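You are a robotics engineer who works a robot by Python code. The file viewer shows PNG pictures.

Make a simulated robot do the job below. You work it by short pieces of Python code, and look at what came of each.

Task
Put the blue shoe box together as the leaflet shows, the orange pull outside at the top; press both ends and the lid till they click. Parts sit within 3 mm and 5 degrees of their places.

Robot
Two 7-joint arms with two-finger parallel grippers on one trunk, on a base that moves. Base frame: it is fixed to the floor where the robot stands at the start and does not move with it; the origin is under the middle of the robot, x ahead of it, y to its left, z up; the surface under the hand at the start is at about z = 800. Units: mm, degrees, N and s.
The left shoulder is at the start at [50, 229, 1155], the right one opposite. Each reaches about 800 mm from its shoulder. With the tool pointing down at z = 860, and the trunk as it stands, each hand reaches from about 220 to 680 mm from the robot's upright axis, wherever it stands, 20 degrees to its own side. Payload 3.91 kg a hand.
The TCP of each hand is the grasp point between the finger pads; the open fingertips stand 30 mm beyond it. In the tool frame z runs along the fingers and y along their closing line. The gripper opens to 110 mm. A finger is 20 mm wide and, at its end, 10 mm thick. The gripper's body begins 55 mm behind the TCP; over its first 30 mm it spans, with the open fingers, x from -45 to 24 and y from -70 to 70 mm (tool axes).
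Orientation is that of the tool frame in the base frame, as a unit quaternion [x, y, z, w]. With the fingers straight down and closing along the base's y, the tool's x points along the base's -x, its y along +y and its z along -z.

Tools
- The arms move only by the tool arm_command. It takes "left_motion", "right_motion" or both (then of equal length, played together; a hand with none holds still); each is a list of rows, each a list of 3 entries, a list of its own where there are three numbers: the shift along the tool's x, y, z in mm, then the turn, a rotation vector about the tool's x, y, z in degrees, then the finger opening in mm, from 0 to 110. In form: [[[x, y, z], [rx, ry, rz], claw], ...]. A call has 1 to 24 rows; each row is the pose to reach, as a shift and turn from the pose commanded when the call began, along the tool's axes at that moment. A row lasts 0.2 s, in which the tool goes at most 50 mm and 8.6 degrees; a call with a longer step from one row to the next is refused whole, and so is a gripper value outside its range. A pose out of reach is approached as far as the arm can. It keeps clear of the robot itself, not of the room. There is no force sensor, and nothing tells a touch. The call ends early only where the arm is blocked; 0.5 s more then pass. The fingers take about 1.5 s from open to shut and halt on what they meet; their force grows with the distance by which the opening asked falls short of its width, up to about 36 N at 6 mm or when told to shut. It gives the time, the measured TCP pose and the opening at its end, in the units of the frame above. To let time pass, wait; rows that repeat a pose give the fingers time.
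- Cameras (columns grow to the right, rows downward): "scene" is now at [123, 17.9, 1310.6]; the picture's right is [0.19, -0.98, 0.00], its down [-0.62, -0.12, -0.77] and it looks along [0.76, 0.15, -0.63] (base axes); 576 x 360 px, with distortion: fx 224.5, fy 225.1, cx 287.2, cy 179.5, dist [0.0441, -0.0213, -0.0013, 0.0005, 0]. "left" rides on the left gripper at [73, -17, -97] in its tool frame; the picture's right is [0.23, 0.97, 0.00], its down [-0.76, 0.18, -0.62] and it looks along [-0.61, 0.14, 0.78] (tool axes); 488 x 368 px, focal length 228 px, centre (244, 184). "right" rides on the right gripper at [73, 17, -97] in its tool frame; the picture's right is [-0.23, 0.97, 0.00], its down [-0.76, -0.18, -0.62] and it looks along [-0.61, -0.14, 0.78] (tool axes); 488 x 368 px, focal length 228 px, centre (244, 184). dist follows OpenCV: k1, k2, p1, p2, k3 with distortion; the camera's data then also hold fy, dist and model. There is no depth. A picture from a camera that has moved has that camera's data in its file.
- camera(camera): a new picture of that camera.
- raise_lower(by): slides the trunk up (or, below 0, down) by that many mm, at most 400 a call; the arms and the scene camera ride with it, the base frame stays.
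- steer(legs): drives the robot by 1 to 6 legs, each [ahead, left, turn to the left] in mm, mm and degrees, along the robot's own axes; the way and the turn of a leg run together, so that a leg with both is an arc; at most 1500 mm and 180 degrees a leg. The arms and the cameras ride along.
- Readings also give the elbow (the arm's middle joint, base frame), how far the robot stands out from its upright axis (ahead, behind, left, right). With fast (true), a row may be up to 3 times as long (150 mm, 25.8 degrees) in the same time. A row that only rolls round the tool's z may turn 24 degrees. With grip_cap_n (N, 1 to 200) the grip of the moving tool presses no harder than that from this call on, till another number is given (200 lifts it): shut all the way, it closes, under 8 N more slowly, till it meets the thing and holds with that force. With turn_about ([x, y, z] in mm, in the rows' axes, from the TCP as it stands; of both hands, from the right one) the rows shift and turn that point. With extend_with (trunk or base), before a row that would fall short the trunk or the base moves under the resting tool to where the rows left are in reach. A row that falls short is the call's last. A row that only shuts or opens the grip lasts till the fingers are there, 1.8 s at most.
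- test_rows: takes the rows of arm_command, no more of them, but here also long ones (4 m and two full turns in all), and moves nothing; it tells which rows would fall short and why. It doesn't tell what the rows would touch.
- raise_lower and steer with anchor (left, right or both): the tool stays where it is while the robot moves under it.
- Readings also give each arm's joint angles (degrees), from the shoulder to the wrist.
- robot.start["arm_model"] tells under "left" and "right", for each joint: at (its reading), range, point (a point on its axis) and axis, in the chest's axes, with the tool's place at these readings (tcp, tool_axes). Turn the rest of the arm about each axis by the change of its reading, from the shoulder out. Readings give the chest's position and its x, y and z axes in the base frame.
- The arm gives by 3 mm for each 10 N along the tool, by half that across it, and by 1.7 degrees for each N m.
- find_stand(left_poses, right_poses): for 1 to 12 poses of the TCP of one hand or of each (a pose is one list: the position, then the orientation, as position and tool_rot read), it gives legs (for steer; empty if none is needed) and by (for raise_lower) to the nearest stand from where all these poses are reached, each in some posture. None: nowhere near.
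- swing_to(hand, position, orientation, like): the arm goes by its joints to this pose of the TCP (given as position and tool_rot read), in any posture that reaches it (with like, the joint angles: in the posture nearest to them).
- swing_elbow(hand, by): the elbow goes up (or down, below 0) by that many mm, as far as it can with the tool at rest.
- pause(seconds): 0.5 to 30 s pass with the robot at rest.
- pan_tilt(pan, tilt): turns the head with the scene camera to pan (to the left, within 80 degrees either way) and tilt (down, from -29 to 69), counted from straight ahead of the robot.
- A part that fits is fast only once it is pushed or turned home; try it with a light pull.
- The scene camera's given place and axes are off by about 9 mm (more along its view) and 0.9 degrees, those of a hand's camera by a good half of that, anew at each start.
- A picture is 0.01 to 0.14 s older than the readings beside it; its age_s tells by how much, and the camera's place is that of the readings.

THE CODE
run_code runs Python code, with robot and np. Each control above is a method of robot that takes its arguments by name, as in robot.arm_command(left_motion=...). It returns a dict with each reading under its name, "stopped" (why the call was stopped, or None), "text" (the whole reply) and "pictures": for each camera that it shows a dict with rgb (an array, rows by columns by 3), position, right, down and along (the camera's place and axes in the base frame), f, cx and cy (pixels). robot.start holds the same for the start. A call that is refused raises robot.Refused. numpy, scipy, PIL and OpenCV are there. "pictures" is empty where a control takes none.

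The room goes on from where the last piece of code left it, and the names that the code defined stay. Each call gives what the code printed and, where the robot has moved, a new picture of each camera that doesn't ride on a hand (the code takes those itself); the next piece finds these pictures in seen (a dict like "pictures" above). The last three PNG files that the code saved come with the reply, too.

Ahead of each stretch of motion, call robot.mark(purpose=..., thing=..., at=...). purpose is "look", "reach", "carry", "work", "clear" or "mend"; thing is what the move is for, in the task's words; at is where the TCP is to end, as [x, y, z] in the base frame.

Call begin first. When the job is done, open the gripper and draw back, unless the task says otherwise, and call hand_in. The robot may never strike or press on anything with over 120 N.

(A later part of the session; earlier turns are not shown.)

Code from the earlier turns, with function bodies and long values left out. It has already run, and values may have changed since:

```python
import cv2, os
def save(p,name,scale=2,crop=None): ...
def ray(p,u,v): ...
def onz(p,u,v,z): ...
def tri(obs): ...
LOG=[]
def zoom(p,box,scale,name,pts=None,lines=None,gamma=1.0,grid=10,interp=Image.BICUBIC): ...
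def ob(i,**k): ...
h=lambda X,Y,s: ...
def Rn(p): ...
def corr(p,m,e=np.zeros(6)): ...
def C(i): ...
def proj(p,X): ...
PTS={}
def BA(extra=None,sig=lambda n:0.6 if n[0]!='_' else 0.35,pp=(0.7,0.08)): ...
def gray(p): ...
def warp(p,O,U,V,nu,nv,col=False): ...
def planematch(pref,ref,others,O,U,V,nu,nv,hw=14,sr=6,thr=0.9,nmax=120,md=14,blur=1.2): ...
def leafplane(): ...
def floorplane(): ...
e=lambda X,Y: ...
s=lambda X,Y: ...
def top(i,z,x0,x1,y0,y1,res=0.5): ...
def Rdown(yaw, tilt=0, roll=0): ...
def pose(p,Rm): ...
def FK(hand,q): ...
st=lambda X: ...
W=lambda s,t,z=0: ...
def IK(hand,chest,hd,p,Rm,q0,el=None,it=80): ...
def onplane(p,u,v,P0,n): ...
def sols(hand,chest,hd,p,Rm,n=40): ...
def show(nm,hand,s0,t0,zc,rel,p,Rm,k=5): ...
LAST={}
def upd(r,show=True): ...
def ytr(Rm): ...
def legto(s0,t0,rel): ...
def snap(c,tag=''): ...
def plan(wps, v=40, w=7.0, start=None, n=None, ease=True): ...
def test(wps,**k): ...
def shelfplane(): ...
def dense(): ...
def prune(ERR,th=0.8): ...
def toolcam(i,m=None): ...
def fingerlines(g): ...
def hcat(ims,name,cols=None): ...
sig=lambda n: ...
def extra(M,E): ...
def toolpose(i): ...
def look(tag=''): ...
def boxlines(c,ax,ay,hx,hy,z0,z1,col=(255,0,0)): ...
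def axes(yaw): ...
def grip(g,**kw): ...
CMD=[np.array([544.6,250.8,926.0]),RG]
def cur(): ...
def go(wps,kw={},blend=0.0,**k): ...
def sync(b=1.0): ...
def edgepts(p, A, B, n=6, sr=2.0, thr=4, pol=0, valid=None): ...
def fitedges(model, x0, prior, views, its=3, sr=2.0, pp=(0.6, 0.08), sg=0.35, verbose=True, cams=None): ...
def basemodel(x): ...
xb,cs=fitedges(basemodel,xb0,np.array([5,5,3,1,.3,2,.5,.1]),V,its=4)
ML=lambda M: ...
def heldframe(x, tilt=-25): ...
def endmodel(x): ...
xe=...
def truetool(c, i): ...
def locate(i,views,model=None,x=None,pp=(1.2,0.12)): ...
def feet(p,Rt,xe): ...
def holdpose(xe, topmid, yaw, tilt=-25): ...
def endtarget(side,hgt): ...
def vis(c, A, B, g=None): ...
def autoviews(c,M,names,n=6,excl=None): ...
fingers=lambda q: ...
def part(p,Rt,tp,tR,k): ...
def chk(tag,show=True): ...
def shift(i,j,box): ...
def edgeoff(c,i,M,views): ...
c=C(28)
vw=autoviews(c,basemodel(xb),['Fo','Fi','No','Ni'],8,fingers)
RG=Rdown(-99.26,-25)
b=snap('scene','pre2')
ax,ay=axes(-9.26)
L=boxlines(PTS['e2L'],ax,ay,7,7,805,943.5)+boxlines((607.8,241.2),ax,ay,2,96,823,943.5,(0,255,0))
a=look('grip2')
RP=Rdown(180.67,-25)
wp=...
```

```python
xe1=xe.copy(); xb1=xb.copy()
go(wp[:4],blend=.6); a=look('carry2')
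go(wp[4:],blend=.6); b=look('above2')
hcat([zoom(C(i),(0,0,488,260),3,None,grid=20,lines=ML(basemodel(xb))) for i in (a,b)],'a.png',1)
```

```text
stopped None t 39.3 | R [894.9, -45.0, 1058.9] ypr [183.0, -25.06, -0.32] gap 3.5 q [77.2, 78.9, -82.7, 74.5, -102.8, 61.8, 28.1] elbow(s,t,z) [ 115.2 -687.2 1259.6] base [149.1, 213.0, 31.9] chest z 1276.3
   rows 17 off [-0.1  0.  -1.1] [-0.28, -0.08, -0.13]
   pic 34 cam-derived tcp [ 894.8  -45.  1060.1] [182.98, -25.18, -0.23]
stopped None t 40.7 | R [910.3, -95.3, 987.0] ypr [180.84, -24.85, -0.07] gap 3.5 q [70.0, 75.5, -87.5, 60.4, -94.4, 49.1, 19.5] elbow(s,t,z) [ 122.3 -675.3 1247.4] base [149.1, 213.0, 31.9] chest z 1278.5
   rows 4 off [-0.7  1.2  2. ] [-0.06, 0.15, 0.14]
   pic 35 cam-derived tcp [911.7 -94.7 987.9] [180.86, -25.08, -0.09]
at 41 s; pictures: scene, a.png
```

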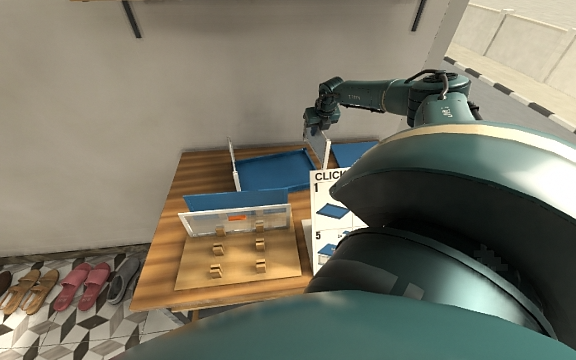

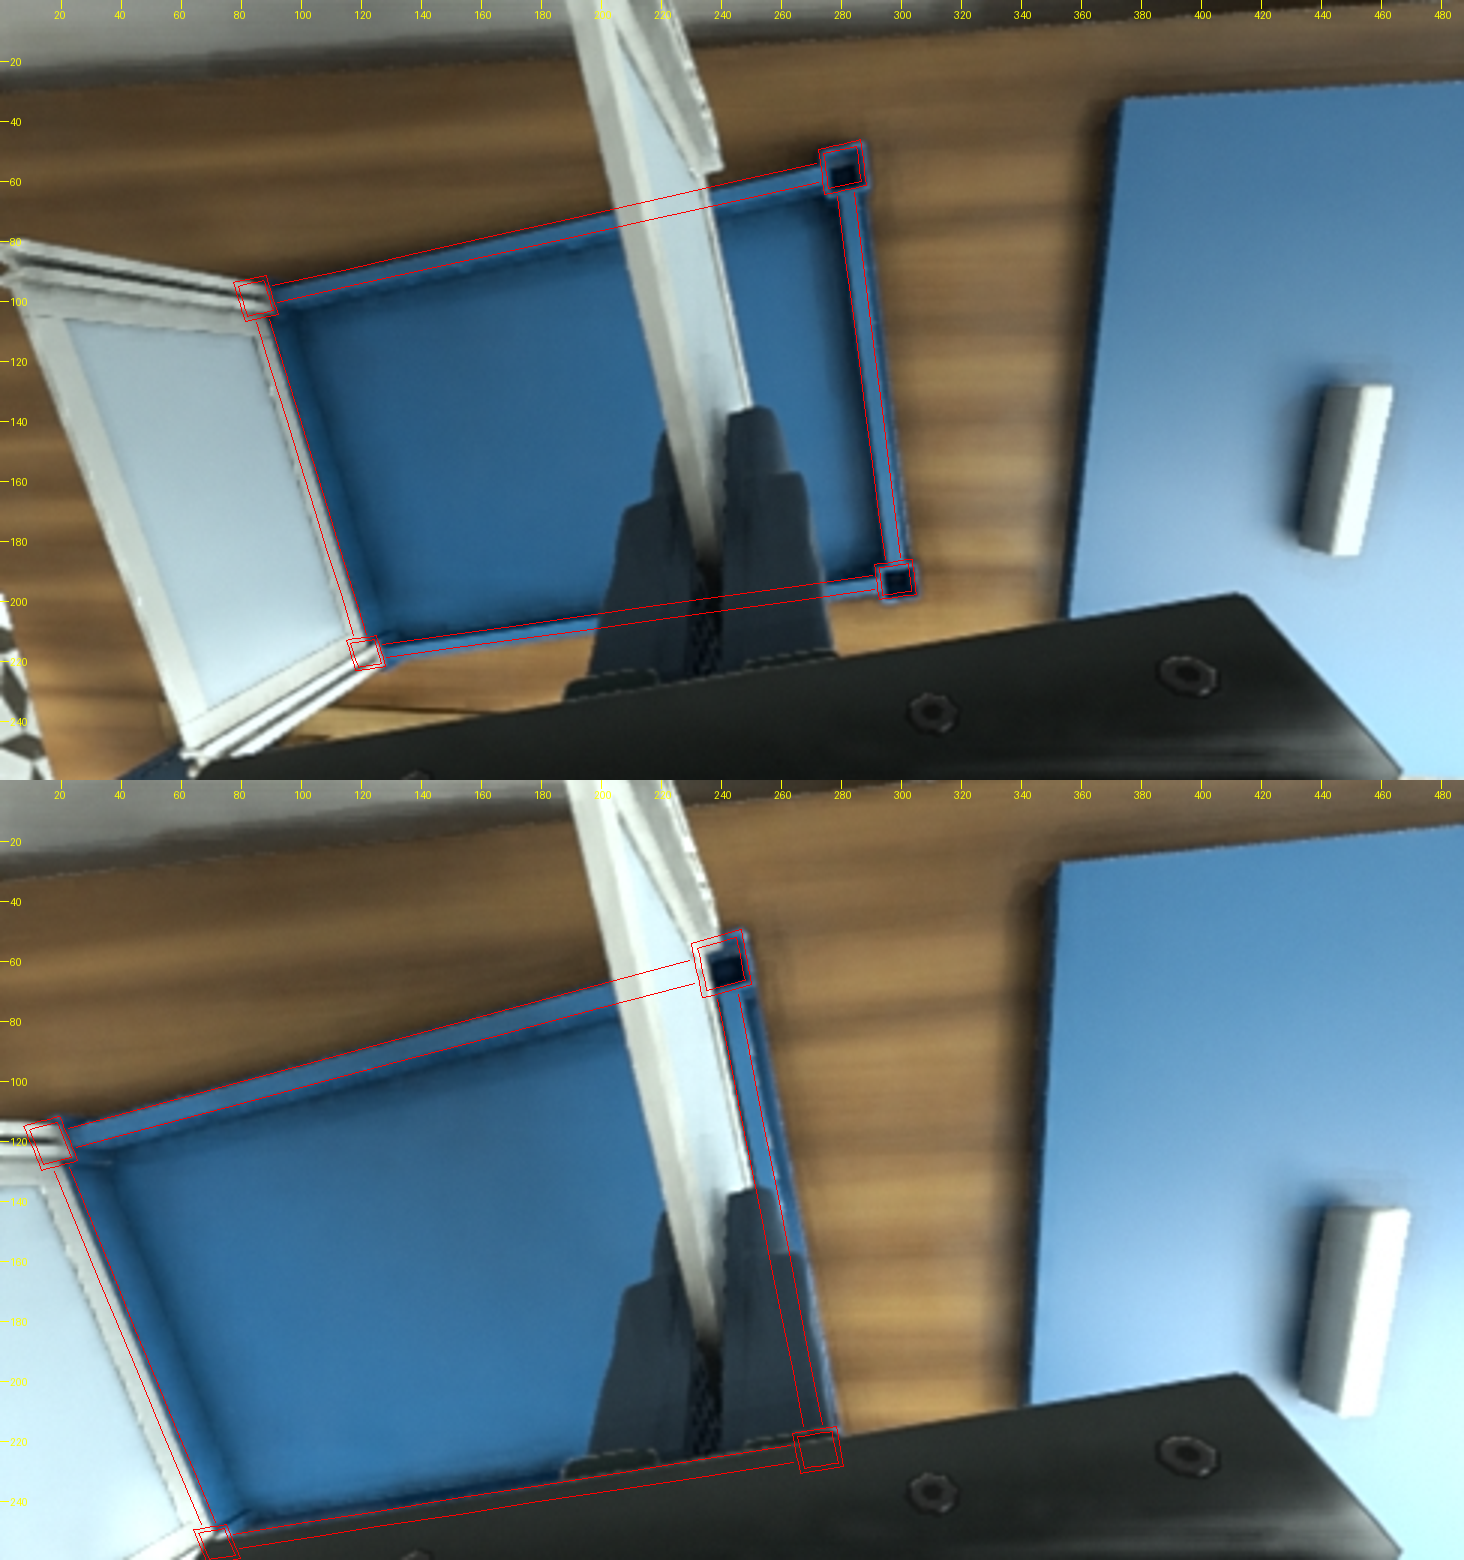

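```python
def heldmask(q):
    u,v=q.T; return fingers(q)|((u>184+v*0.225)&(u<np.where(v<58,226+v*.32,237+(v-58)*.21))&(v<140))
V={34:autoviews(C(34),basemodel(xb),['Fo','Fi','No','Ni','Ro','Ri'],6,heldmask)+[('FL+x',.6,1,1),('FR+x',.1,.9,1),('FR+y',0,.25,1)],35:autoviews(C(35),basemodel(xb),['Fo','Fi','Ro'],8,heldmask)}
xb,cs=fitedges(basemodel,xb1,np.array([2,2,.4,.5,.1,.1,.05,.1]),V,its=4)
xe,_=fitedges(endmodel,np.r_[0.3,xe1[1],18,xe1[3:]],np.array([1.5,.2,.7,.2,.15,.1,.02,.02,.02,.02]),{34:[('topm',.45,.95,4),('bot',0.03,.5,5),('vout',.45,.95,4),('foot',.2,.8,1),('foots',.1,.9,1)]},cams={34:toolcam(34)},pp=(1e-3,1e-4))
p,Rt=truetool(cs[35],35); print(p,ytr(Rt)); feet(p,Rt,xe)
hcat([zoom(toolcam(34),(215,20,265,80),12,None,lines=ML(endmodel(xe)),grid=5),zoom(cs[34],(260,35,310,95),12,None,lines=ML(basemodel(xb)),grid=5,gamma=.7),zoom(cs[35],(220,35,270,95),12,None,lines=ML(basemodel(xb)),grid=5,gamma=.7)],'b.png')
```

```text
x [911.17, 59.39, 820.57, 0.74, 103.15, 158.24, 4.16, 10.02] 
sd [0.56, 0.54, 0.36, 0.08, 0.09, 0.1, 0.04, 0.1]
 pic 34 [0.45, -0.07, -0.41, -0.03, -0.06, -0.07] {'Fo': (8, 0.09), 'Fi': (8, -0.09), 'No': (4, 0.14), 'Ni': (4, -0.01), 'Ro': (6, -0.13), 'Ri': (6, 0.08), 'FL+x': (1, 1.24), 'FR+x': (1, -0.48), 'FR+y': (1, 0.56)}
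 pic 35 [-0.36, 0.2, -0.04, 0.0, 0.03, 0.07] {'Fo': (8, 0.14), 'Fi': (8, -0.1), 'Ro': (4, -0.03)}
x [0.05, 0.34, 17.44, -0.04, -0.01, -0.03, 2.16, 137.87, 120.28, 7.12] 
sd [0.52, 0.13, 0.57, 0.08, 0.14, 0.08, 0.02, 0.02, 0.02, 0.02]
 pic 34 [0.0, -0.0, -0.0, 0.0, 0.0, 0.0] {'topm': (4, -0.11), 'bot': (5, -0.04), 'vout': (4, -0.01), 'foot': (1, -0.0), 'foots': (1, 0.11)}
[911.2 -94.6 987.9] [180.9 -25.   -0.1]
feet off (x,y,z) far/near [[-1.76, 4.22, 46.95], [-1.76, 3.57, 46.75]]
at 41 s; pictures: b.png
```

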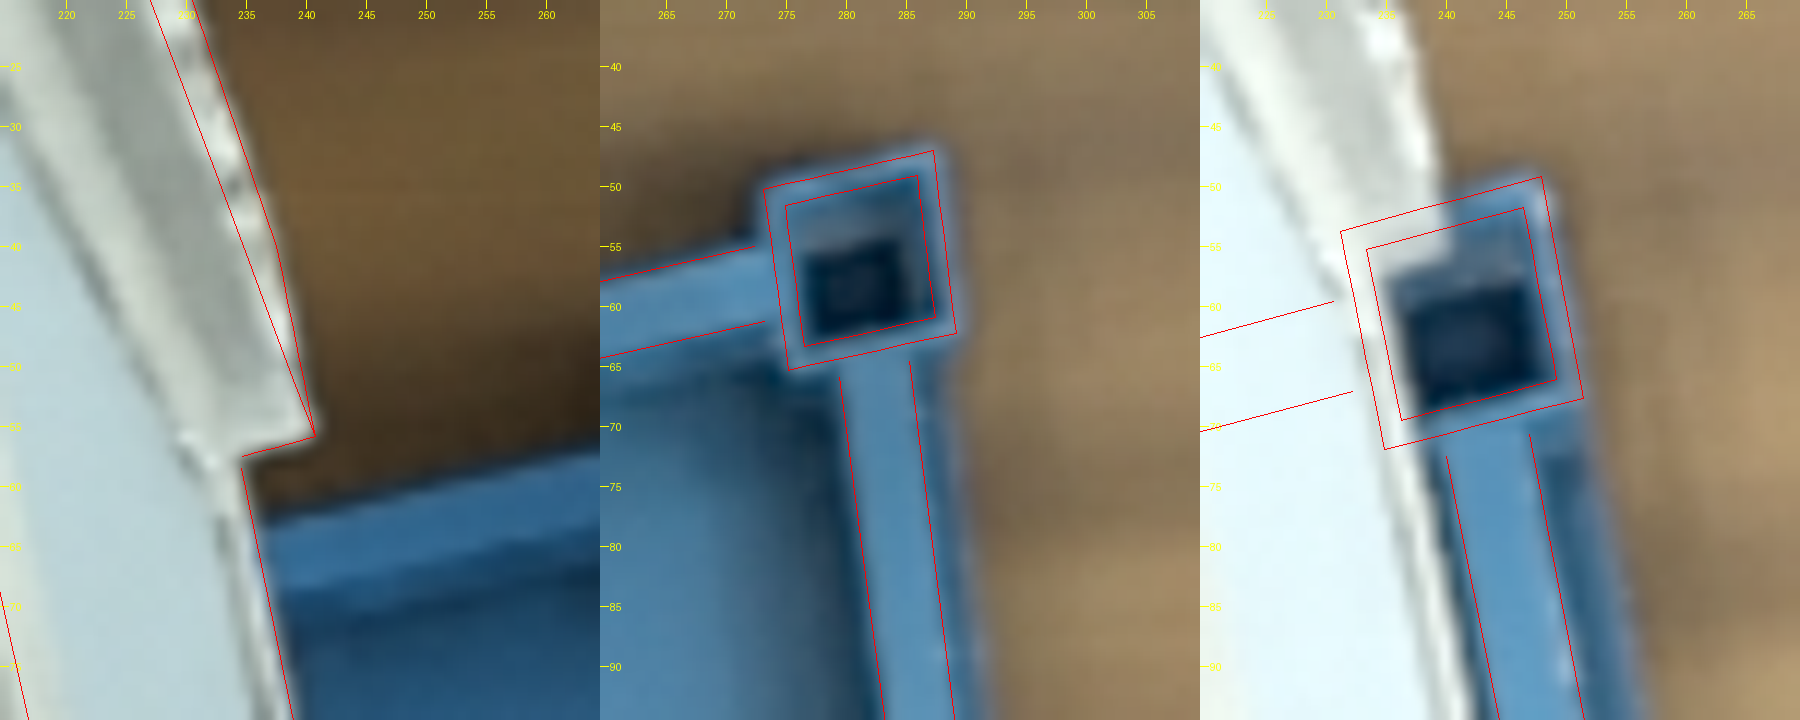

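```python
xb[7]=10.4
CMD[:]=[p,Rt]
tp,tR=endtarget(-1,3.0)
go([(tp,tR,0)],v=20); a=look('above2b')
def loc2(a):
    vw=autoviews(C(a),basemodel(xb),['Fo','Fi','Ro'],8,heldmask)+[('FR-y',.1,.9,2),('FR+x',.8,1,1)]
    p,Rt,c=locate(a,vw,pp=(1.0,.12)); feet(p,Rt,xe)
    hcat([zoom(c,(215,20,265,80),14,None,lines=ML(basemodel(xb)),grid=5),zoom(c,(215,20,265,80),14,None,grid=5,gamma=.7)],'b.png')
    zoom(c,(0,0,330,260),4,'a.png',lines=ML(basemodel(xb)),grid=20)
    return p,Rt,c
p,Rt,c=loc2(a)
```

```text
stopped None t 41.8 | R [911.7, -102.2, 942.1] ypr [180.74, -25.07, -0.16] gap 3.5 q [64.1, 71.8, -88.0, 54.3, -90.6, 42.8, 16.7] elbow(s,t,z) [ 127.2 -658.3 1229.5] base [149.1, 213.0, 31.9] chest z 1278.5
   rows 4 off [-1.4 -3.7 -1.9] [-0.11, -0.08, -0.03]
   pic 36 cam-derived tcp [ 910.8 -100.1  942. ] [180.8, -25.01, -0.23]
x [911.17, 59.39, 820.57, 0.74, 103.15, 158.24, 4.16, 10.4] 
sd [0.0, 0.0, 0.0, 0.0, 0.0, 0.0, 0.0, 0.0]
 pic 36 [1.1, -1.28, 0.32, -0.07, -0.07, -0.03] {'Fo': (8, 0.1), 'Fi': (8, -0.04), 'FR-y': (2, 0.08), 'FR+x': (1, -0.47)}
tool [ 912.  -101.6  942.2] [180.8, -25.08, -0.31]
feet off (x,y,z) far/near [[-0.97, -3.6, 1.4], [-0.97, -3.48, 1.07]]
at 42 s; pictures: scene, b.png, a.png
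```

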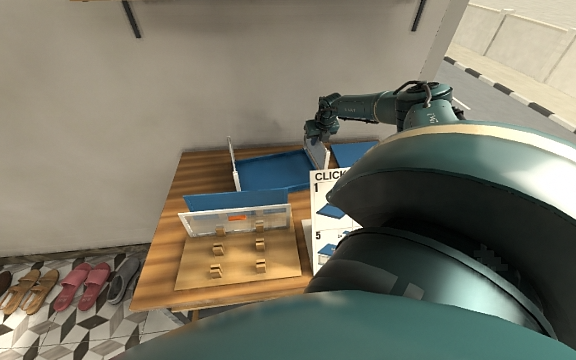

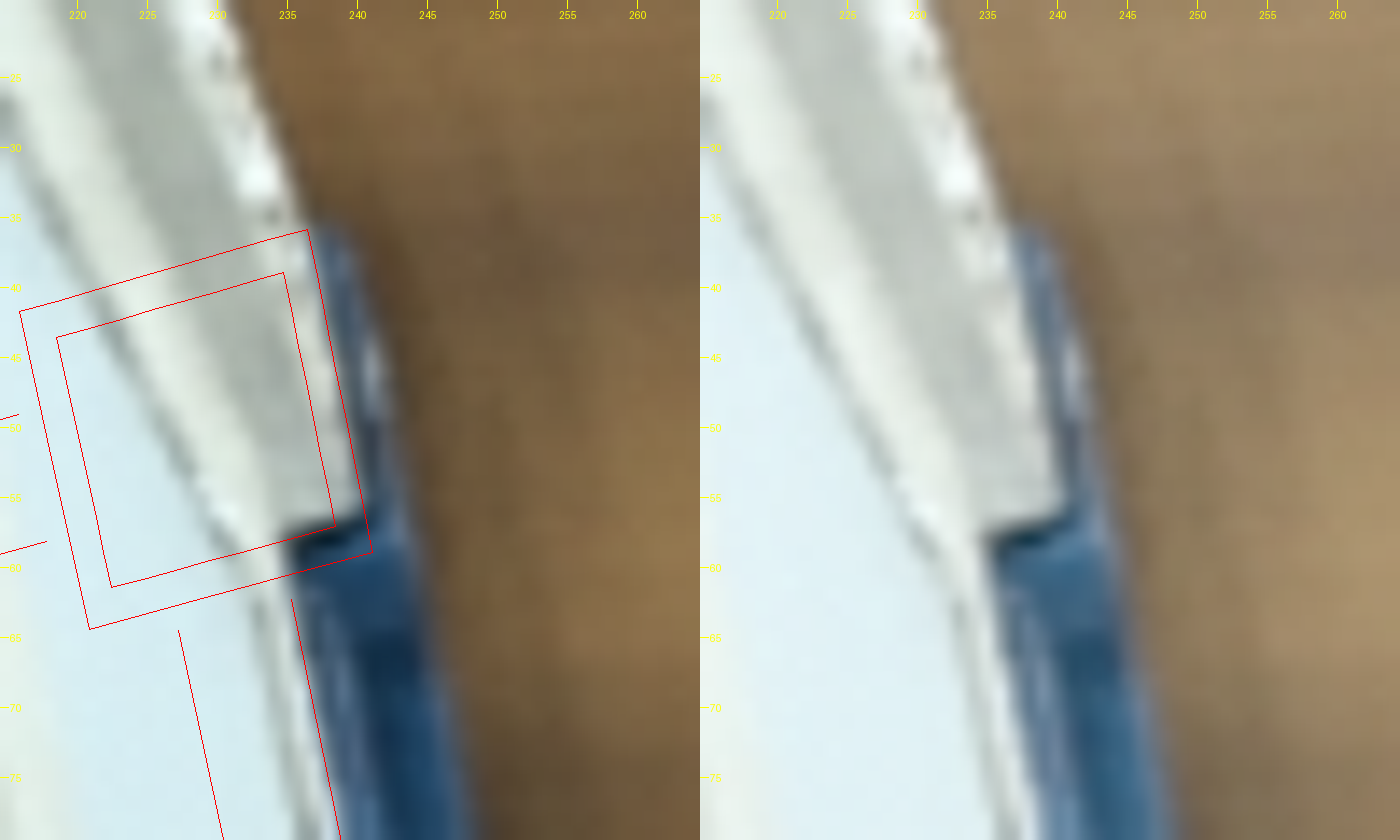

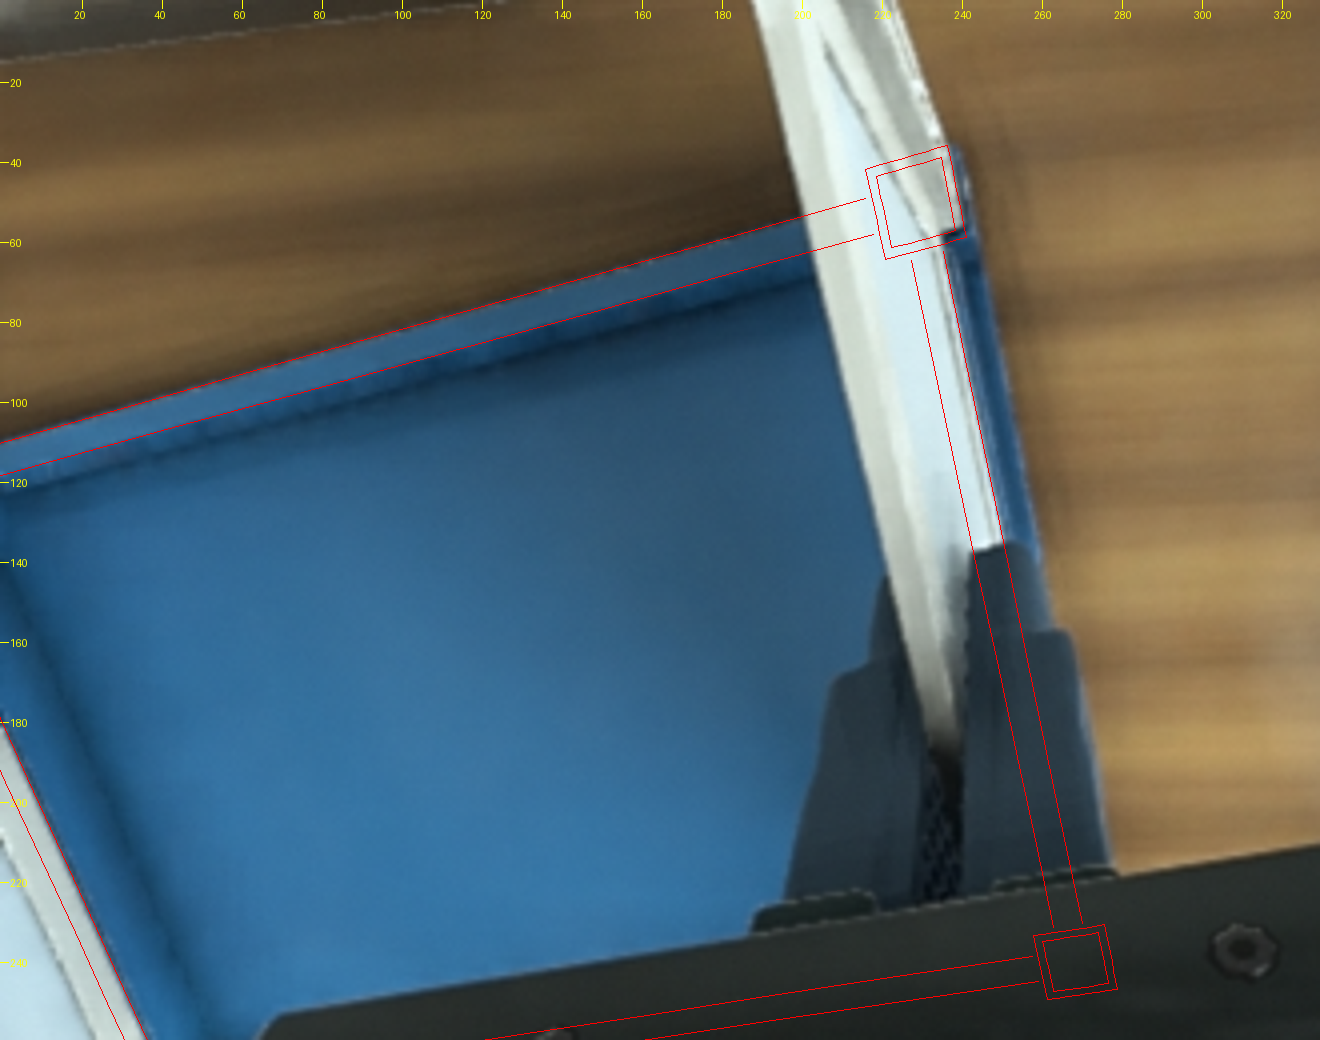

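```python
p=p+np.array([0,2.3,0]); CMD[:]=[p,Rt]
robot.mark(purpose='work',thing='second end panel',at=[913,-98.6,921])
tp,tR=endtarget(-1,1.5); tp,tR=part(p,Rt,tp,tR,0.6)
rows=plan([(tp,tR,0)],n=1)+plan([(tp,tR,0)],n=1)+[plan([(tp-[0,0,d],tR,0)],n=1)[0] for d in (2,5,8,10)]
upd(robot.arm_command(right_motion=rows)); CMD[:]=[tp-[0,0,10],tR]; print(CMD[0])
a=look('in2')
def loc2(a):
    vw=autoviews(C(a),basemodel(xb),['Fo','Fi'],8,heldmask)
    p,Rt,c=locate(a,vw,pp=(1.0,.12)); feet(p,Rt,xe)
    hcat([zoom(toolcam(a),(170,0,290,200),4,None,lines=ML(endmodel(xe))),zoom(c,(215,10,265,80),12,None,lines=ML(basemodel(xb)),grid=5),zoom(c,(215,10,265,80),12,None,grid=5,gamma=.7)],'b.png')
    return p,Rt,c
p,Rt,c=loc2(a)
```

```text
stopped None t 43.2 | R [914.6, -101.0, 932.2] ypr [180.78, -24.82, 0.18] gap 3.5 q [63.0, 70.0, -87.6, 51.1, -88.6, 42.1, 14.4] elbow(s,t,z) [ 131.5 -653.8 1222.2] base [149.1, 213.0, 31.9] chest z 1278.5
[912.7 -98.8 932.4]
   pic 37 cam-derived tcp [915.  -99.7 932.4] [180.64, -24.88, 0.17]
x [911.17, 59.39, 820.57, 0.74, 103.15, 158.24, 4.16, 10.4] 
sd [0.0, 0.0, 0.0, 0.0, 0.0, 0.0, 0.0, 0.0]
 pic 37 [-0.44, -0.01, 0.04, 0.02, 0.02, -0.05] {'Fo': (8, 0.09), 'Fi': (8, -0.08)}
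tool [914.5 -99.6 932.5] [180.57, -24.86, 0.19]
feet off (x,y,z) far/near [[1.08, -0.78, -8.74], [1.08, -0.59, -8.28]]
at 43 s; pictures: scene, b.png
```

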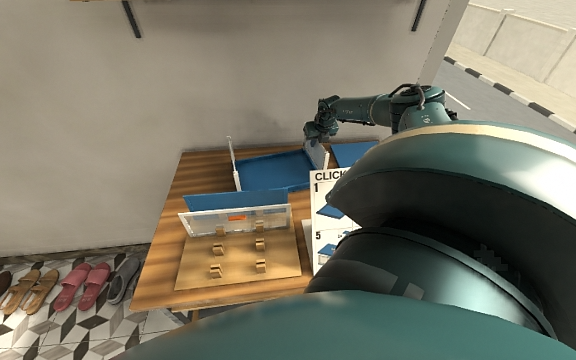

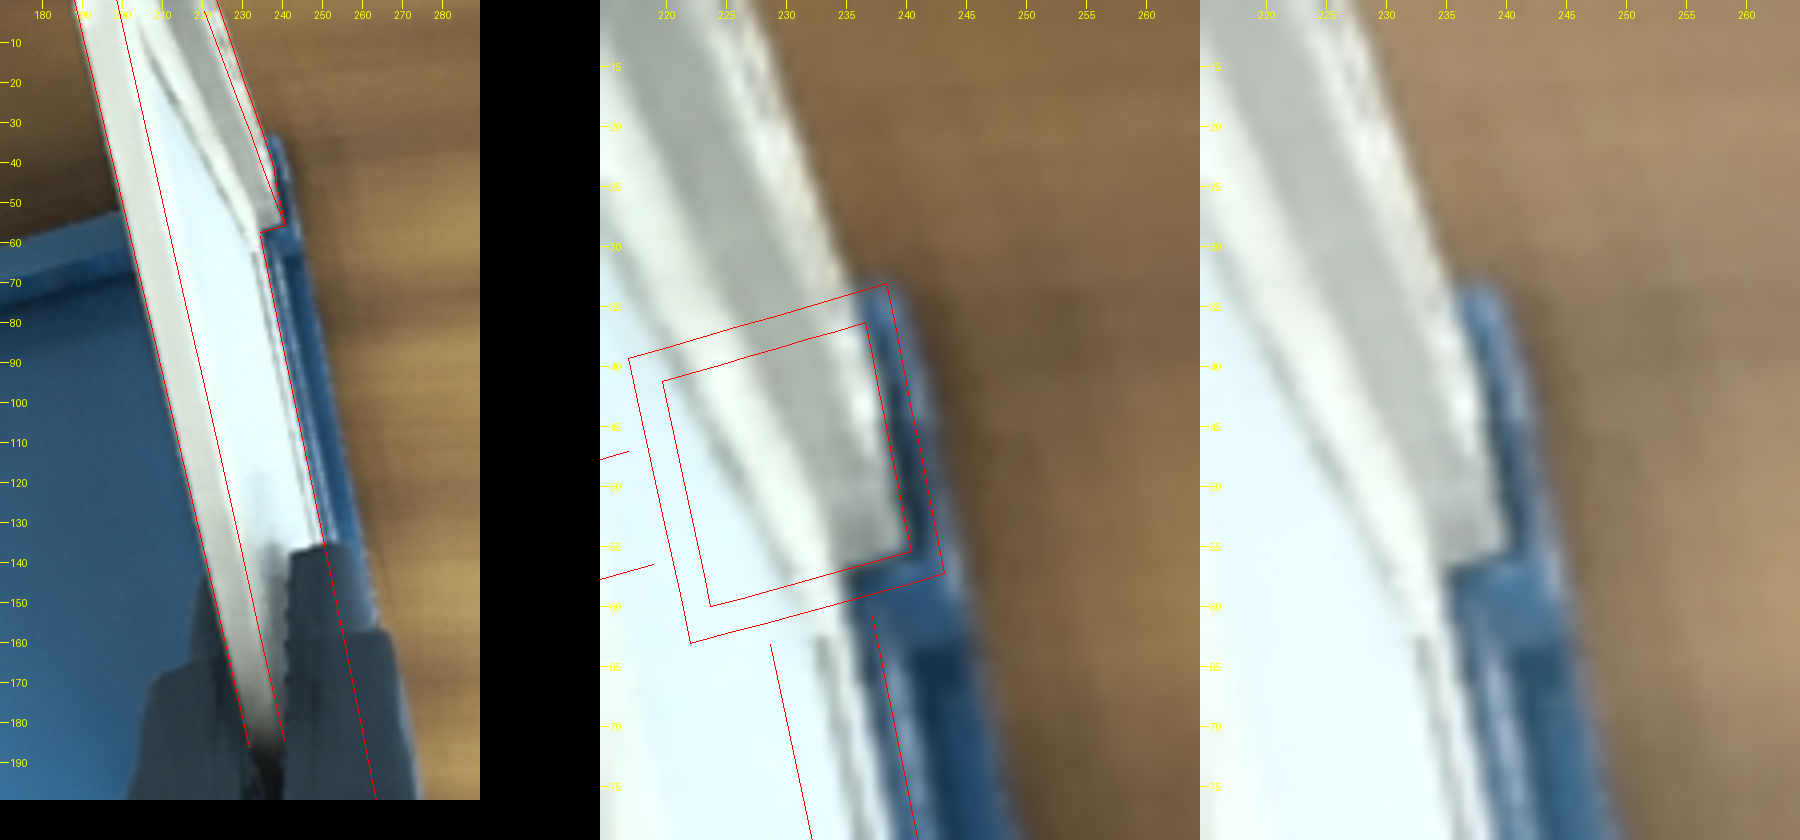

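```python
go([(np.array([CMD[0][0]-.4,CMD[0][1],910.]),CMD[1],0)],v=4); a=look('press2'); p,Rt,c=loc2(a)
go([(np.array([CMD[0][0],CMD[0][1],927.]),CMD[1],0)],v=6); b=look('pull2')
vw=autoviews(c,basemodel(xb),['Fo','Fi'],8,heldmask)
for i in (a,b): print(i,edgeoff(c,i,basemodel(xb),vw))
print('socket',shift(a,b,(234,22,246,66)),'background',shift(a,b,(330,0,488,190)))
hcat([zoom(LOG[i],(215,10,265,80),12,None,grid=5,gamma=.7) for i in (a,b)],'a.png')
```

```text
stopped None t 44.8 | R [913.9, -100.1, 921.5] ypr [180.59, -25.07, -0.01] gap 3.5 q [61.1, 68.3, -87.2, 48.5, -87.3, 40.7, 13.1] elbow(s,t,z) [ 131.9 -645.7 1215.6] base [149.0, 213.0, 31.9] chest z 1278.8
   rows 7 off [ 1.6 -1.3 11.5] [0.13, -0.04, -0.11]
   pic 38 cam-derived tcp [ 913.8 -100.5  922.5] [180.49, -24.98, 0.17]
x [911.17, 59.39, 820.57, 0.74, 103.15, 158.24, 4.16, 10.4] 
sd [0.0, 0.0, 0.0, 0.0, 0.0, 0.0, 0.0, 0.0]
 pic 38 [-0.15, -0.0, 0.27, 0.02, -0.0, -0.03] {'Fo': (8, 0.14), 'Fi': (8, -0.13)}
tool [ 913.7 -100.5  922.8] [180.45, -24.98, 0.2]
feet off (x,y,z) far/near [[0.49, -1.8, -18.26], [0.5, -1.17, -18.21]]
stopped None t 45.9 | R [914.9, -105.0, 928.1] ypr [181.0, -24.82, -0.81] gap 3.5 q [62.2, 69.8, -87.7, 51.2, -89.8, 41.3, 15.4] elbow(s,t,z) [ 132.1 -655.7 1222.7] base [149.1, 213.0, 31.9] chest z 1278.5
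   rows 4 off [ 2.6 -6.2  1.1] [-0.6, 0.2, -0.03]
   pic 39 cam-derived tcp [ 913.3 -102.6  926.7] [181.0, -24.94, -0.77]
38 {'Fo': 0.13, 'Fi': -0.1}
39 {'Fo': 0.17, 'Fi': -0.12}
socket (0.948, [0.20000000298023224, 0.12999999523162842]) background (0.976, [-7.409999847412109, 0.3100000023841858])
at 46 s; pictures: scene, b.png, a.png
```

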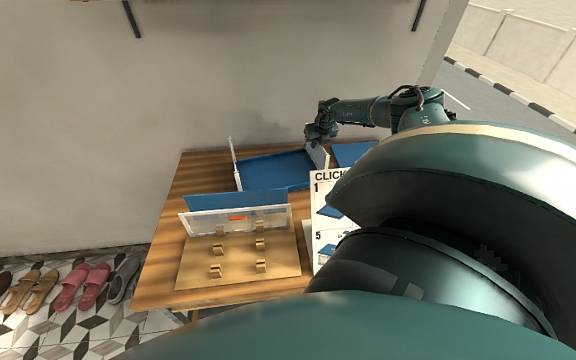

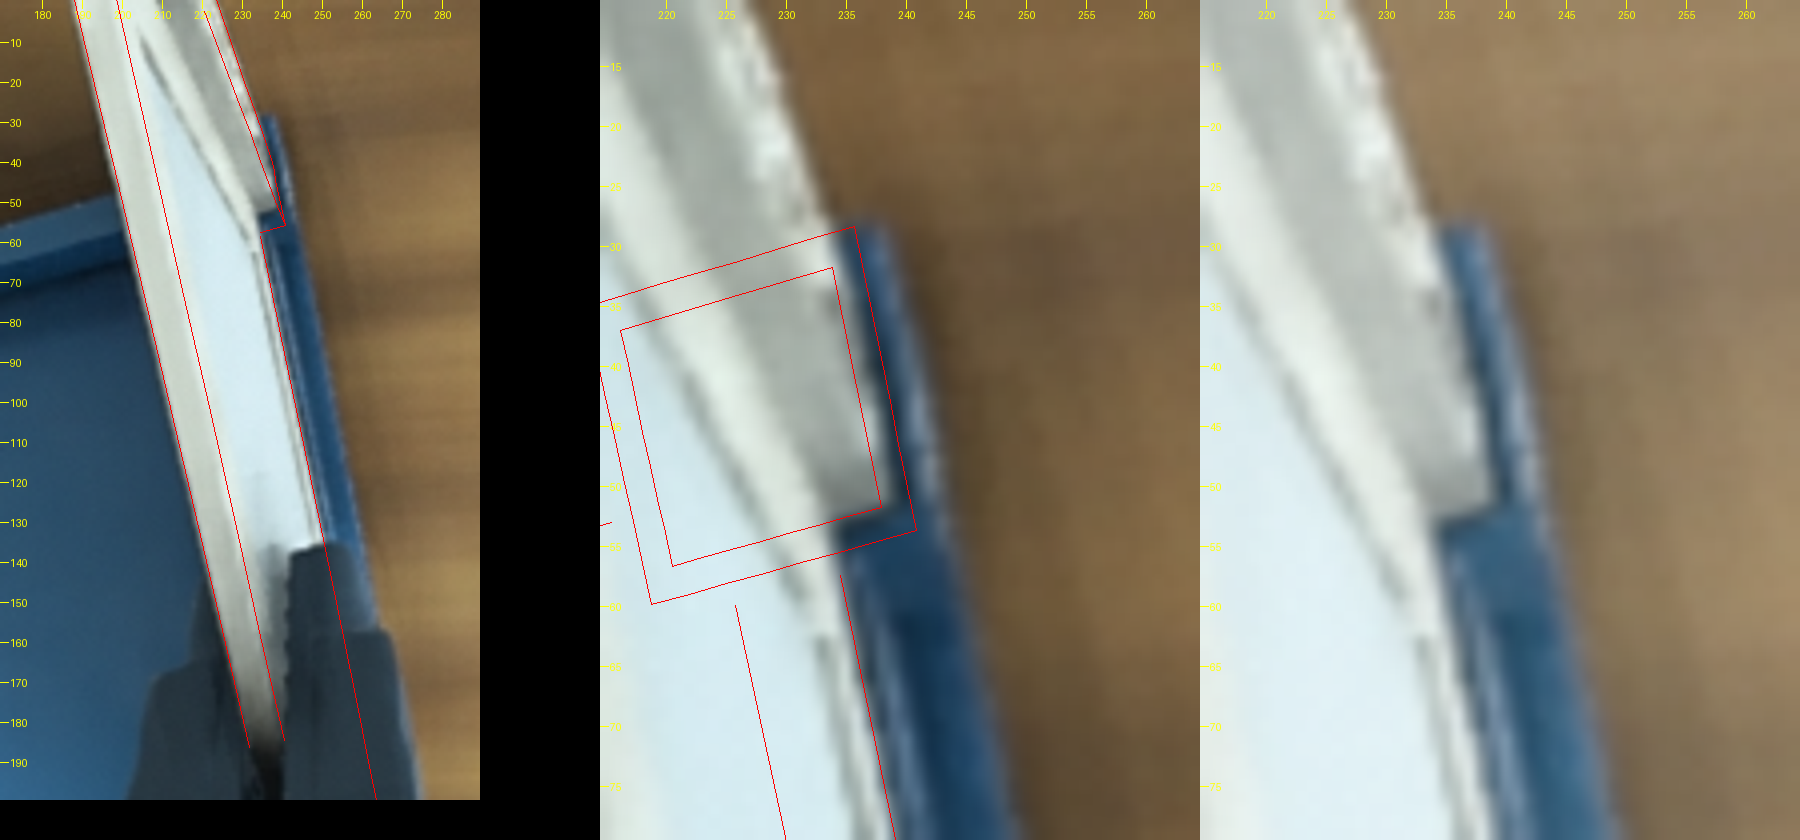

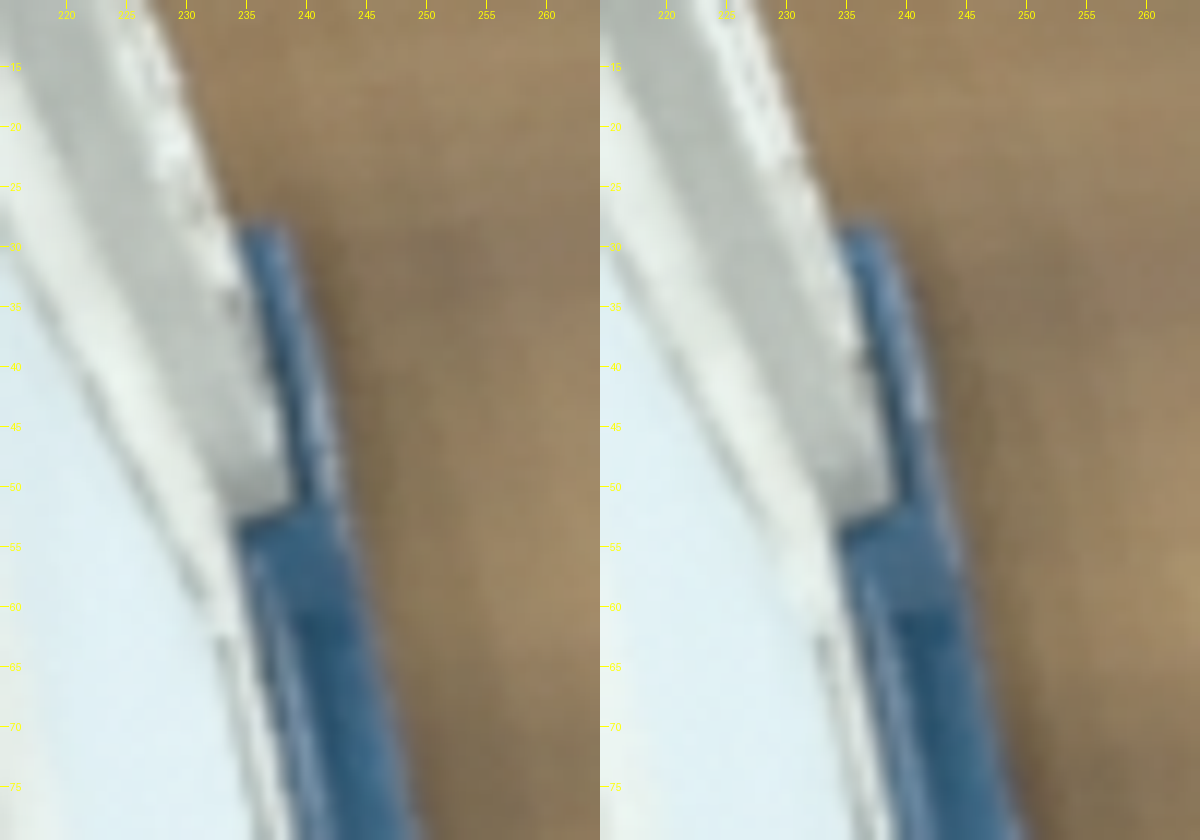

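```python
robot.mark(purpose='clear',thing='second end panel',at=[905,-90,1010])
go([(np.array([CMD[0][0],CMD[0][1],921.5]),CMD[1],0)],v=6)
grip(30); a=look('rel2')
go([([910,-98,985],CMD[1],36),([880,-40,1040],Rdown(195,-25),40)],blend=.6); a=look('after2')
zoom(C(a),(0,0,488,280),3,'a.png',grid=20,lines=ML(basemodel(xb)))
for nm,ps in dict(a=[pose([1014,110,z],Rdown(270.7,-25)) for z in (925,1055)],b=[pose([1014,125,z],Rdown(270.7,-20)) for z in (925,1055)],c=[pose([1024,110,z],Rdown(270.7,-25)) for z in (925,1055)],d=[pose([1034,110,z],Rdown(270.7,-25)) for z in (925,1055)],e=[pose([1000,110,z],Rdown(270.7,-25)) for z in (925,1055)]).items():
    print(nm,robot.find_stand(right_poses=ps)['text'].replace('\n',' '))
print(st([149.1,213,0]))
print('rack back right',st(onz(C(8),268.5,109,804)))
for n,ob_ in dict(toeL=[(C(13),183,47),(C(14),186,138)],kneeL=[(C(13),108,48),(C(14),116,163)]).items(): print(n,tri(ob_))
```

```text
stopped None t 46.4 | R [913.7, -102.4, 922.0] ypr [180.69, -24.82, 0.08] gap 3.5 q [61.3, 69.5, -87.4, 50.7, -88.5, 40.6, 14.7] elbow(s,t,z) [ 128.9 -651.1 1218.3] base [149.1, 213.0, 31.9] chest z 1278.6
   rows 1 off [ 1.4 -3.6  0.5] [0.21, 0.21, 0.03]
stopped None t 47.2 | R [913.8, -102.1, 922.2] ypr [180.59, -24.96, -0.01] gap 30.8 q [61.3, 69.5, -87.4, 50.6, -88.4, 40.6, 14.6] elbow(s,t,z) [ 131.2 -652.  1218.5] base [149.1, 213.0, 31.9] chest z 1278.6
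   pic 40 cam-derived tcp [ 911.6 -101.3  922.7] [180.51, -24.93, 0.15]
stopped None t 48.7 | R [882.4, -43.9, 1041.0] ypr [194.54, -25.19, 0.29] gap 39.3 q [72.5, 81.4, -81.9, 75.8, -95.8, 55.8, 13.8] elbow(s,t,z) [ 106.8 -696.9 1260.8] base [149.1, 213.0, 31.9] chest z 1278.6
   rows 5 off [ 2.4 -3.9  1. ] [0.3, -0.12, -0.34]
   pic 41 cam-derived tcp [ 883.   -42.9 1039.5] [194.56, -25.29, 0.48]
a legs: None by: None
b legs: None by: None
c legs: None by: None
d legs: None by: None
e legs: None by: None
[-328.5 -367.6    0. ]
rack back right [ 274.5 -443.4  804. ]
toeL (array([469.4, 304.5, 874.5]), [8.8, 8.8])
kneeL (array([ 458.6,  290.3, 1026.8]), [4.1, 4.1])
at 49 s; pictures: scene, a.png
```

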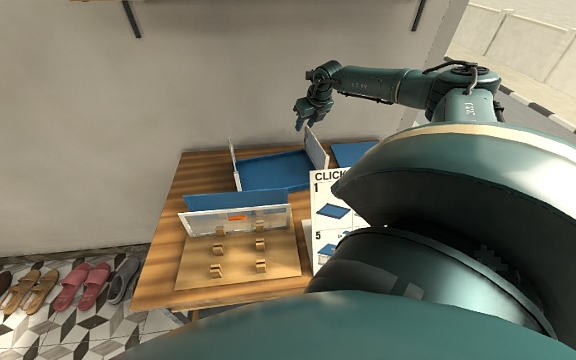

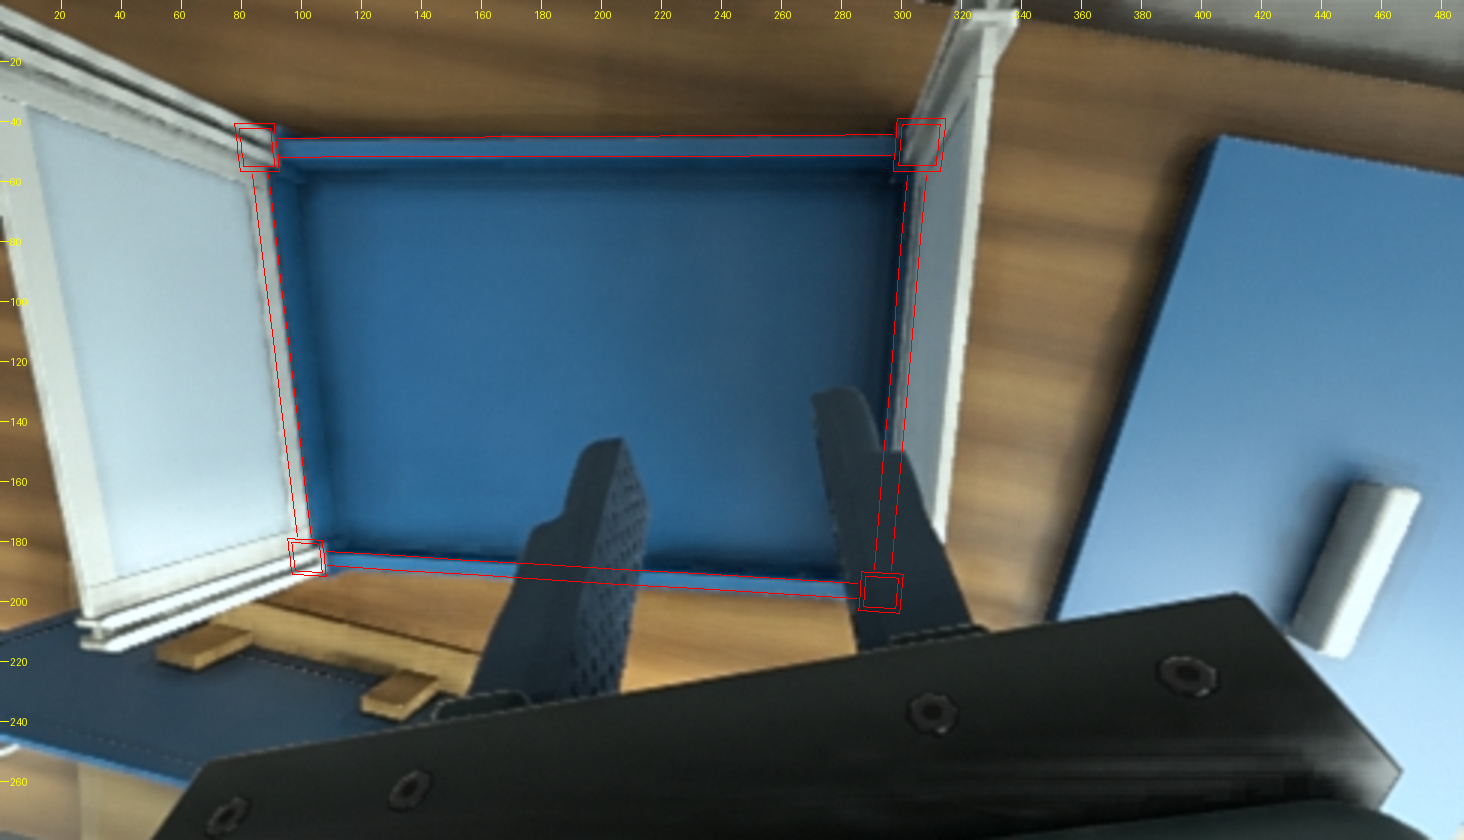

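```python
def after(legs):
    x,y,hd=LAST['robot x, y, heading']
    for a_,l_,t_ in legs:
        an=np.radians(hd+t_/2); x+=a_*np.cos(an)-l_*np.sin(an); y+=a_*np.sin(an)+l_*np.cos(an); hd+=t_
    return st([x,y,0])[:2],hd+8.55
for y in (110,200,30):
  for x in range(930,1030,10):
    r=robot.find_stand(right_poses=[pose([x,y,990],Rdown(270.7,-25))])
    wr=st([x,y-80,1162])
    print(y,x,'wrist s',wr[0].round(),r['legs'],r['by'],after(r['legs']) if r['legs'] is not None else '')
for z in (20,60): print(st(onz(C(13),183,47,z)),st(onz(C(14),186,138,z)),st(onz(C(14),226,170,z)))
zoom(LOG[14],(0,100,250,260),6,'a.png',gamma=.6,grid=20)
```

```text
110 930 wrist s 471.0 [[75.0, 0.0, 0.0], [0.0, 0.0, 15.0]] -100.0 (array([-271.4, -319. ]), 55.45)
110 940 wrist s 481.0 [[75.0, 0.0, 0.0], [0.0, 0.0, 15.0]] -100.0 (array([-271.4, -319. ]), 55.45)
110 950 wrist s 491.0 [[75.0, 0.0, 0.0], [0.0, 0.0, 15.0]] -100.0 (array([-271.4, -319. ]), 55.45)
110 960 wrist s 501.0 [[75.0, 0.0, 0.0], [0.0, 0.0, 15.0]] -100.0 (array([-271.4, -319. ]), 55.45)
110 970 wrist s 511.0 [[75.0, 0.0, 0.0], [0.0, 0.0, 15.0]] -100.0 (array([-271.4, -319. ]), 55.45)
110 980 wrist s 520.0 [[75.0, 0.0, 0.0], [0.0, 0.0, 15.0]] -100.0 (array([-271.4, -319. ]), 55.45)
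110 990 wrist s 530.0 [[75.0, 0.0, 0.0], [0.0, 0.0, 30.0]] -100.0 (array([-271.4, -319. ]), 70.45)
110 1000 wrist s 540.0 None None 
110 1010 wrist s 550.0 None None 
110 1020 wrist s 560.0 None None 
200 930 wrist s 458.0 [[75.0, 0.0, 0.0], [0.0, 0.0, 30.0]] -100.0 (array([-271.4, -319. ]), 70.45)
200 940 wrist s 467.0 [[75.0, 0.0, 0.0], [0.0, 0.0, 30.0]] -100.0 (array([-271.4, -319. ]), 70.45)
200 950 wrist s 477.0 [[75.0, 0.0, 0.0], [0.0, 0.0, 30.0]] -100.0 (array([-271.4, -319. ]), 70.45)
200 960 wrist s 487.0 [[75.0, 0.0, 0.0], [0.0, 0.0, 30.0]] -100.0 (array([-271.4, -319. ]), 70.45)
200 970 wrist s 497.0 [[75.0, 0.0, 0.0], [0.0, 0.0, 30.0]] -100.0 (array([-271.4, -319. ]), 70.45)
200 980 wrist s 507.0 [[75.0, 0.0, 0.0], [0.0, 0.0, 30.0]] -100.0 (array([-271.4, -319. ]), 70.45)
200 990 wrist s 517.0 [[75.0, 0.0, 0.0], [0.0, 0.0, 30.0]] -100.0 (array([-271.4, -319. ]), 70.45)
200 1000 wrist s 527.0 [[75.0, 0.0, 0.0], [0.0, 0.0, 30.0]] -100.0 (array([-271.4, -319. ]), 70.45)
200 1010 wrist s 537.0 [[75.0, 0.0, 0.0], [0.0, 0.0, 30.0]] -100.0 (array([-271.4, -319. ]), 70.45)
200 1020 wrist s 547.0 None None 
30 930 wrist s 483.0 [[0.0, -75.0, 0.0], [0.0, 0.0, 30.0]] -100.0 (array([-279.8, -424.7]), 70.45)
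30 940 wrist s 493.0 [[0.0, -75.0, 0.0], [0.0, 0.0, 30.0]] -100.0 (array([-279.8, -424.7]), 70.45)
30 950 wrist s 503.0 [[0.0, -75.0, 0.0], [0.0, 0.0, 30.0]] -100.0 (array([-279.8, -424.7]), 70.45)
30 960 wrist s 513.0 [[0.0, -75.0, 0.0], [0.0, 0.0, 30.0]] -100.0 (array([-279.8, -424.7]), 70.45)
30 970 wrist s 522.0 [[0.0, -75.0, 0.0], [0.0, 0.0, 30.0]] -100.0 (array([-279.8, -424.7]), 70.45)
30 980 wrist s 532.0 [[0.0, -75.0, 0.0], [0.0, 0.0, 30.0]] -100.0 (array([-279.8, -424.7]), 70.45)
30 990 wrist s 542.0 None None 
30 1000 wrist s 552.0 None None 
30 1010 wrist s 562.0 None None 
30 1020 wrist s 572.0 None None 
[-172.5 -394.    20. ] [-342.5 -201.1   20. ] [-173.5 -406.2   20. ]
[-165.2 -386.    60. ] [-328.  -202.7   60. ] [-164.8 -400.8   60. ]
at 49 s; pictures: scene, a.png
```

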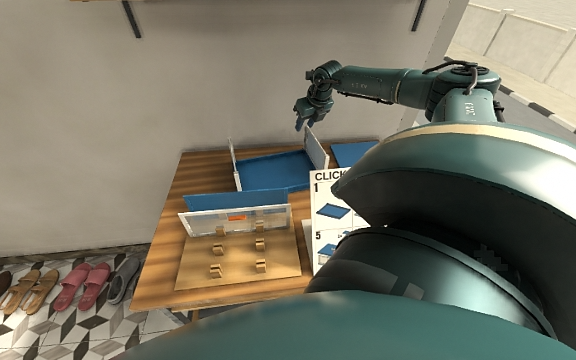

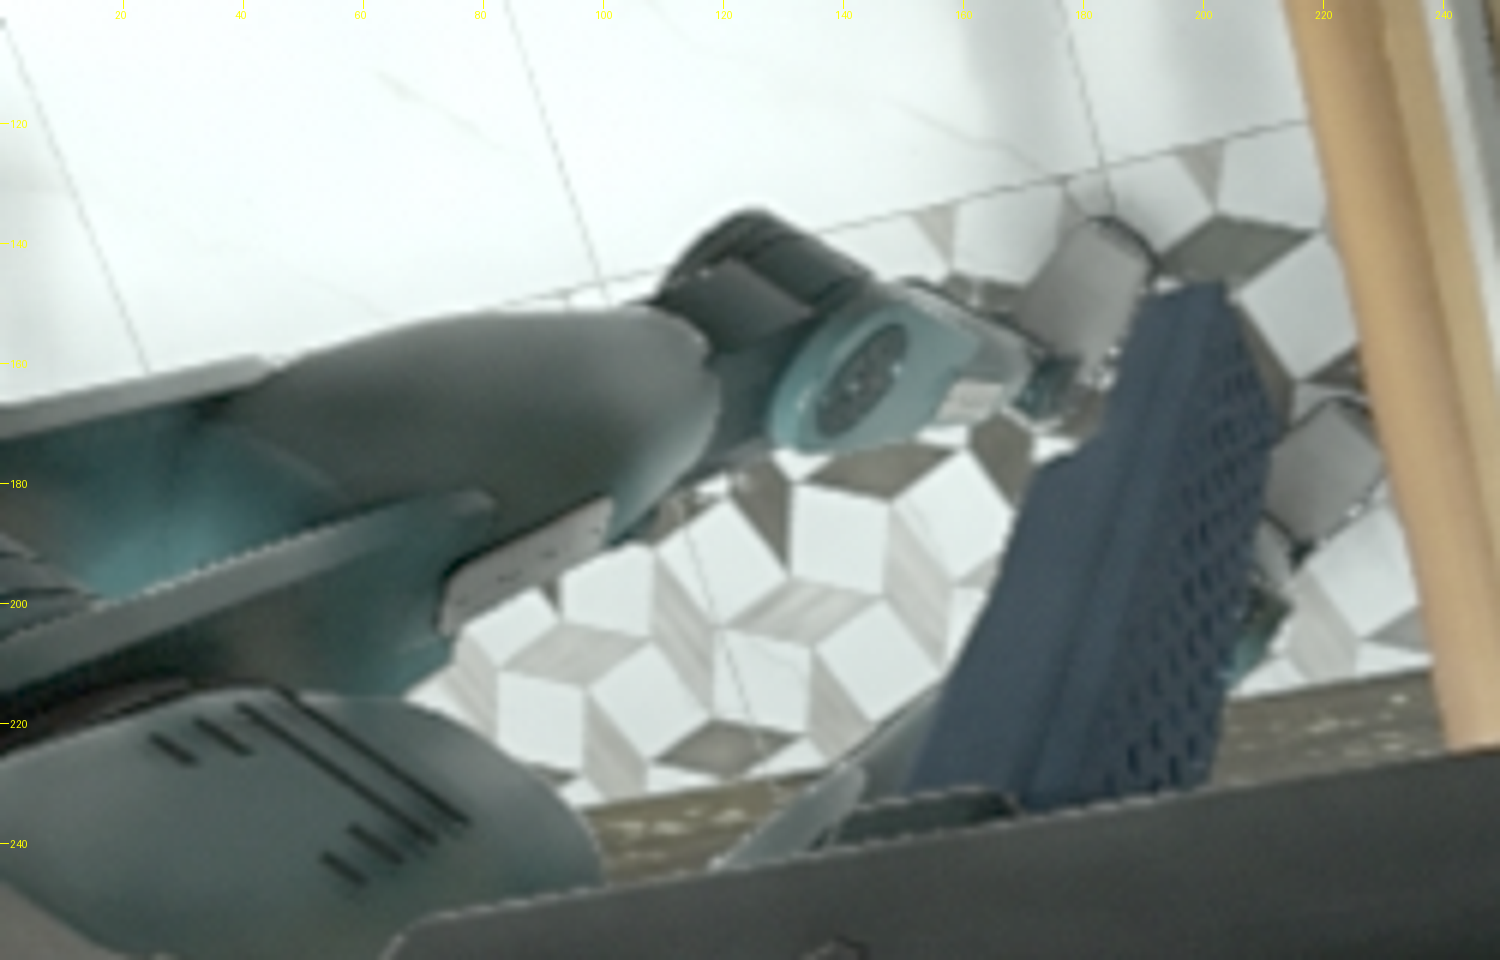

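```python
def panelmodel(x):
    cx,cy,zt,yaw,lean,hl,H,th=x; ax,ay=axes(yaw); up=np.array([0,0,1.])*np.cos(np.radians(lean))+ax*np.sin(np.radians(lean)); c=np.array([cx,cy,zt])
    Pn=lambda a,b,z:c+a*ax+b*ay+z*up
    return dict(tn=(Pn(-th,hl,0),Pn(-th,-hl,0)),tf=(Pn(th,hl,0),Pn(th,-hl,0)),bn=(Pn(-th,hl,-H),Pn(-th,-hl,-H)),bf=(Pn(th,hl,-H),Pn(th,-hl,-H)),
      Ln=(Pn(-th,hl,0),Pn(-th,hl,-H)),Lf=(Pn(th,hl,0),Pn(th,hl,-H)),Rn=(Pn(-th,-hl,0),Pn(-th,-hl,-H)),Rf=(Pn(th,-hl,0),Pn(th,-hl,-H)))
xk0=[734.6,221.4,925,-8.9,0,156,120,2]; xf0=[671.2,231.6,926,-8.97,0,156,120,2]
Lk=ML(panelmodel(xk0))+ML(panelmodel(xf0))
hcat([zoom(C(8),(255,0,488,130),4,None,lines=Lk,gamma=.7),zoom(C(12),(0,0,233,150),4,None,lines=Lk,gamma=.7),zoom(C(13),(160,90,393,240),4,None,lines=Lk,gamma=.7),zoom(C(7),(50,110,283,210),4,None,lines=Lk,gamma=.7)],'a.png',2)
hcat([zoom(C(i),(255,0,488,230),4,None,lines=Lk,gamma=.7) for i in (14,31)],'b.png',2)
```

```text
at 49 s; pictures: a.png, b.png
```

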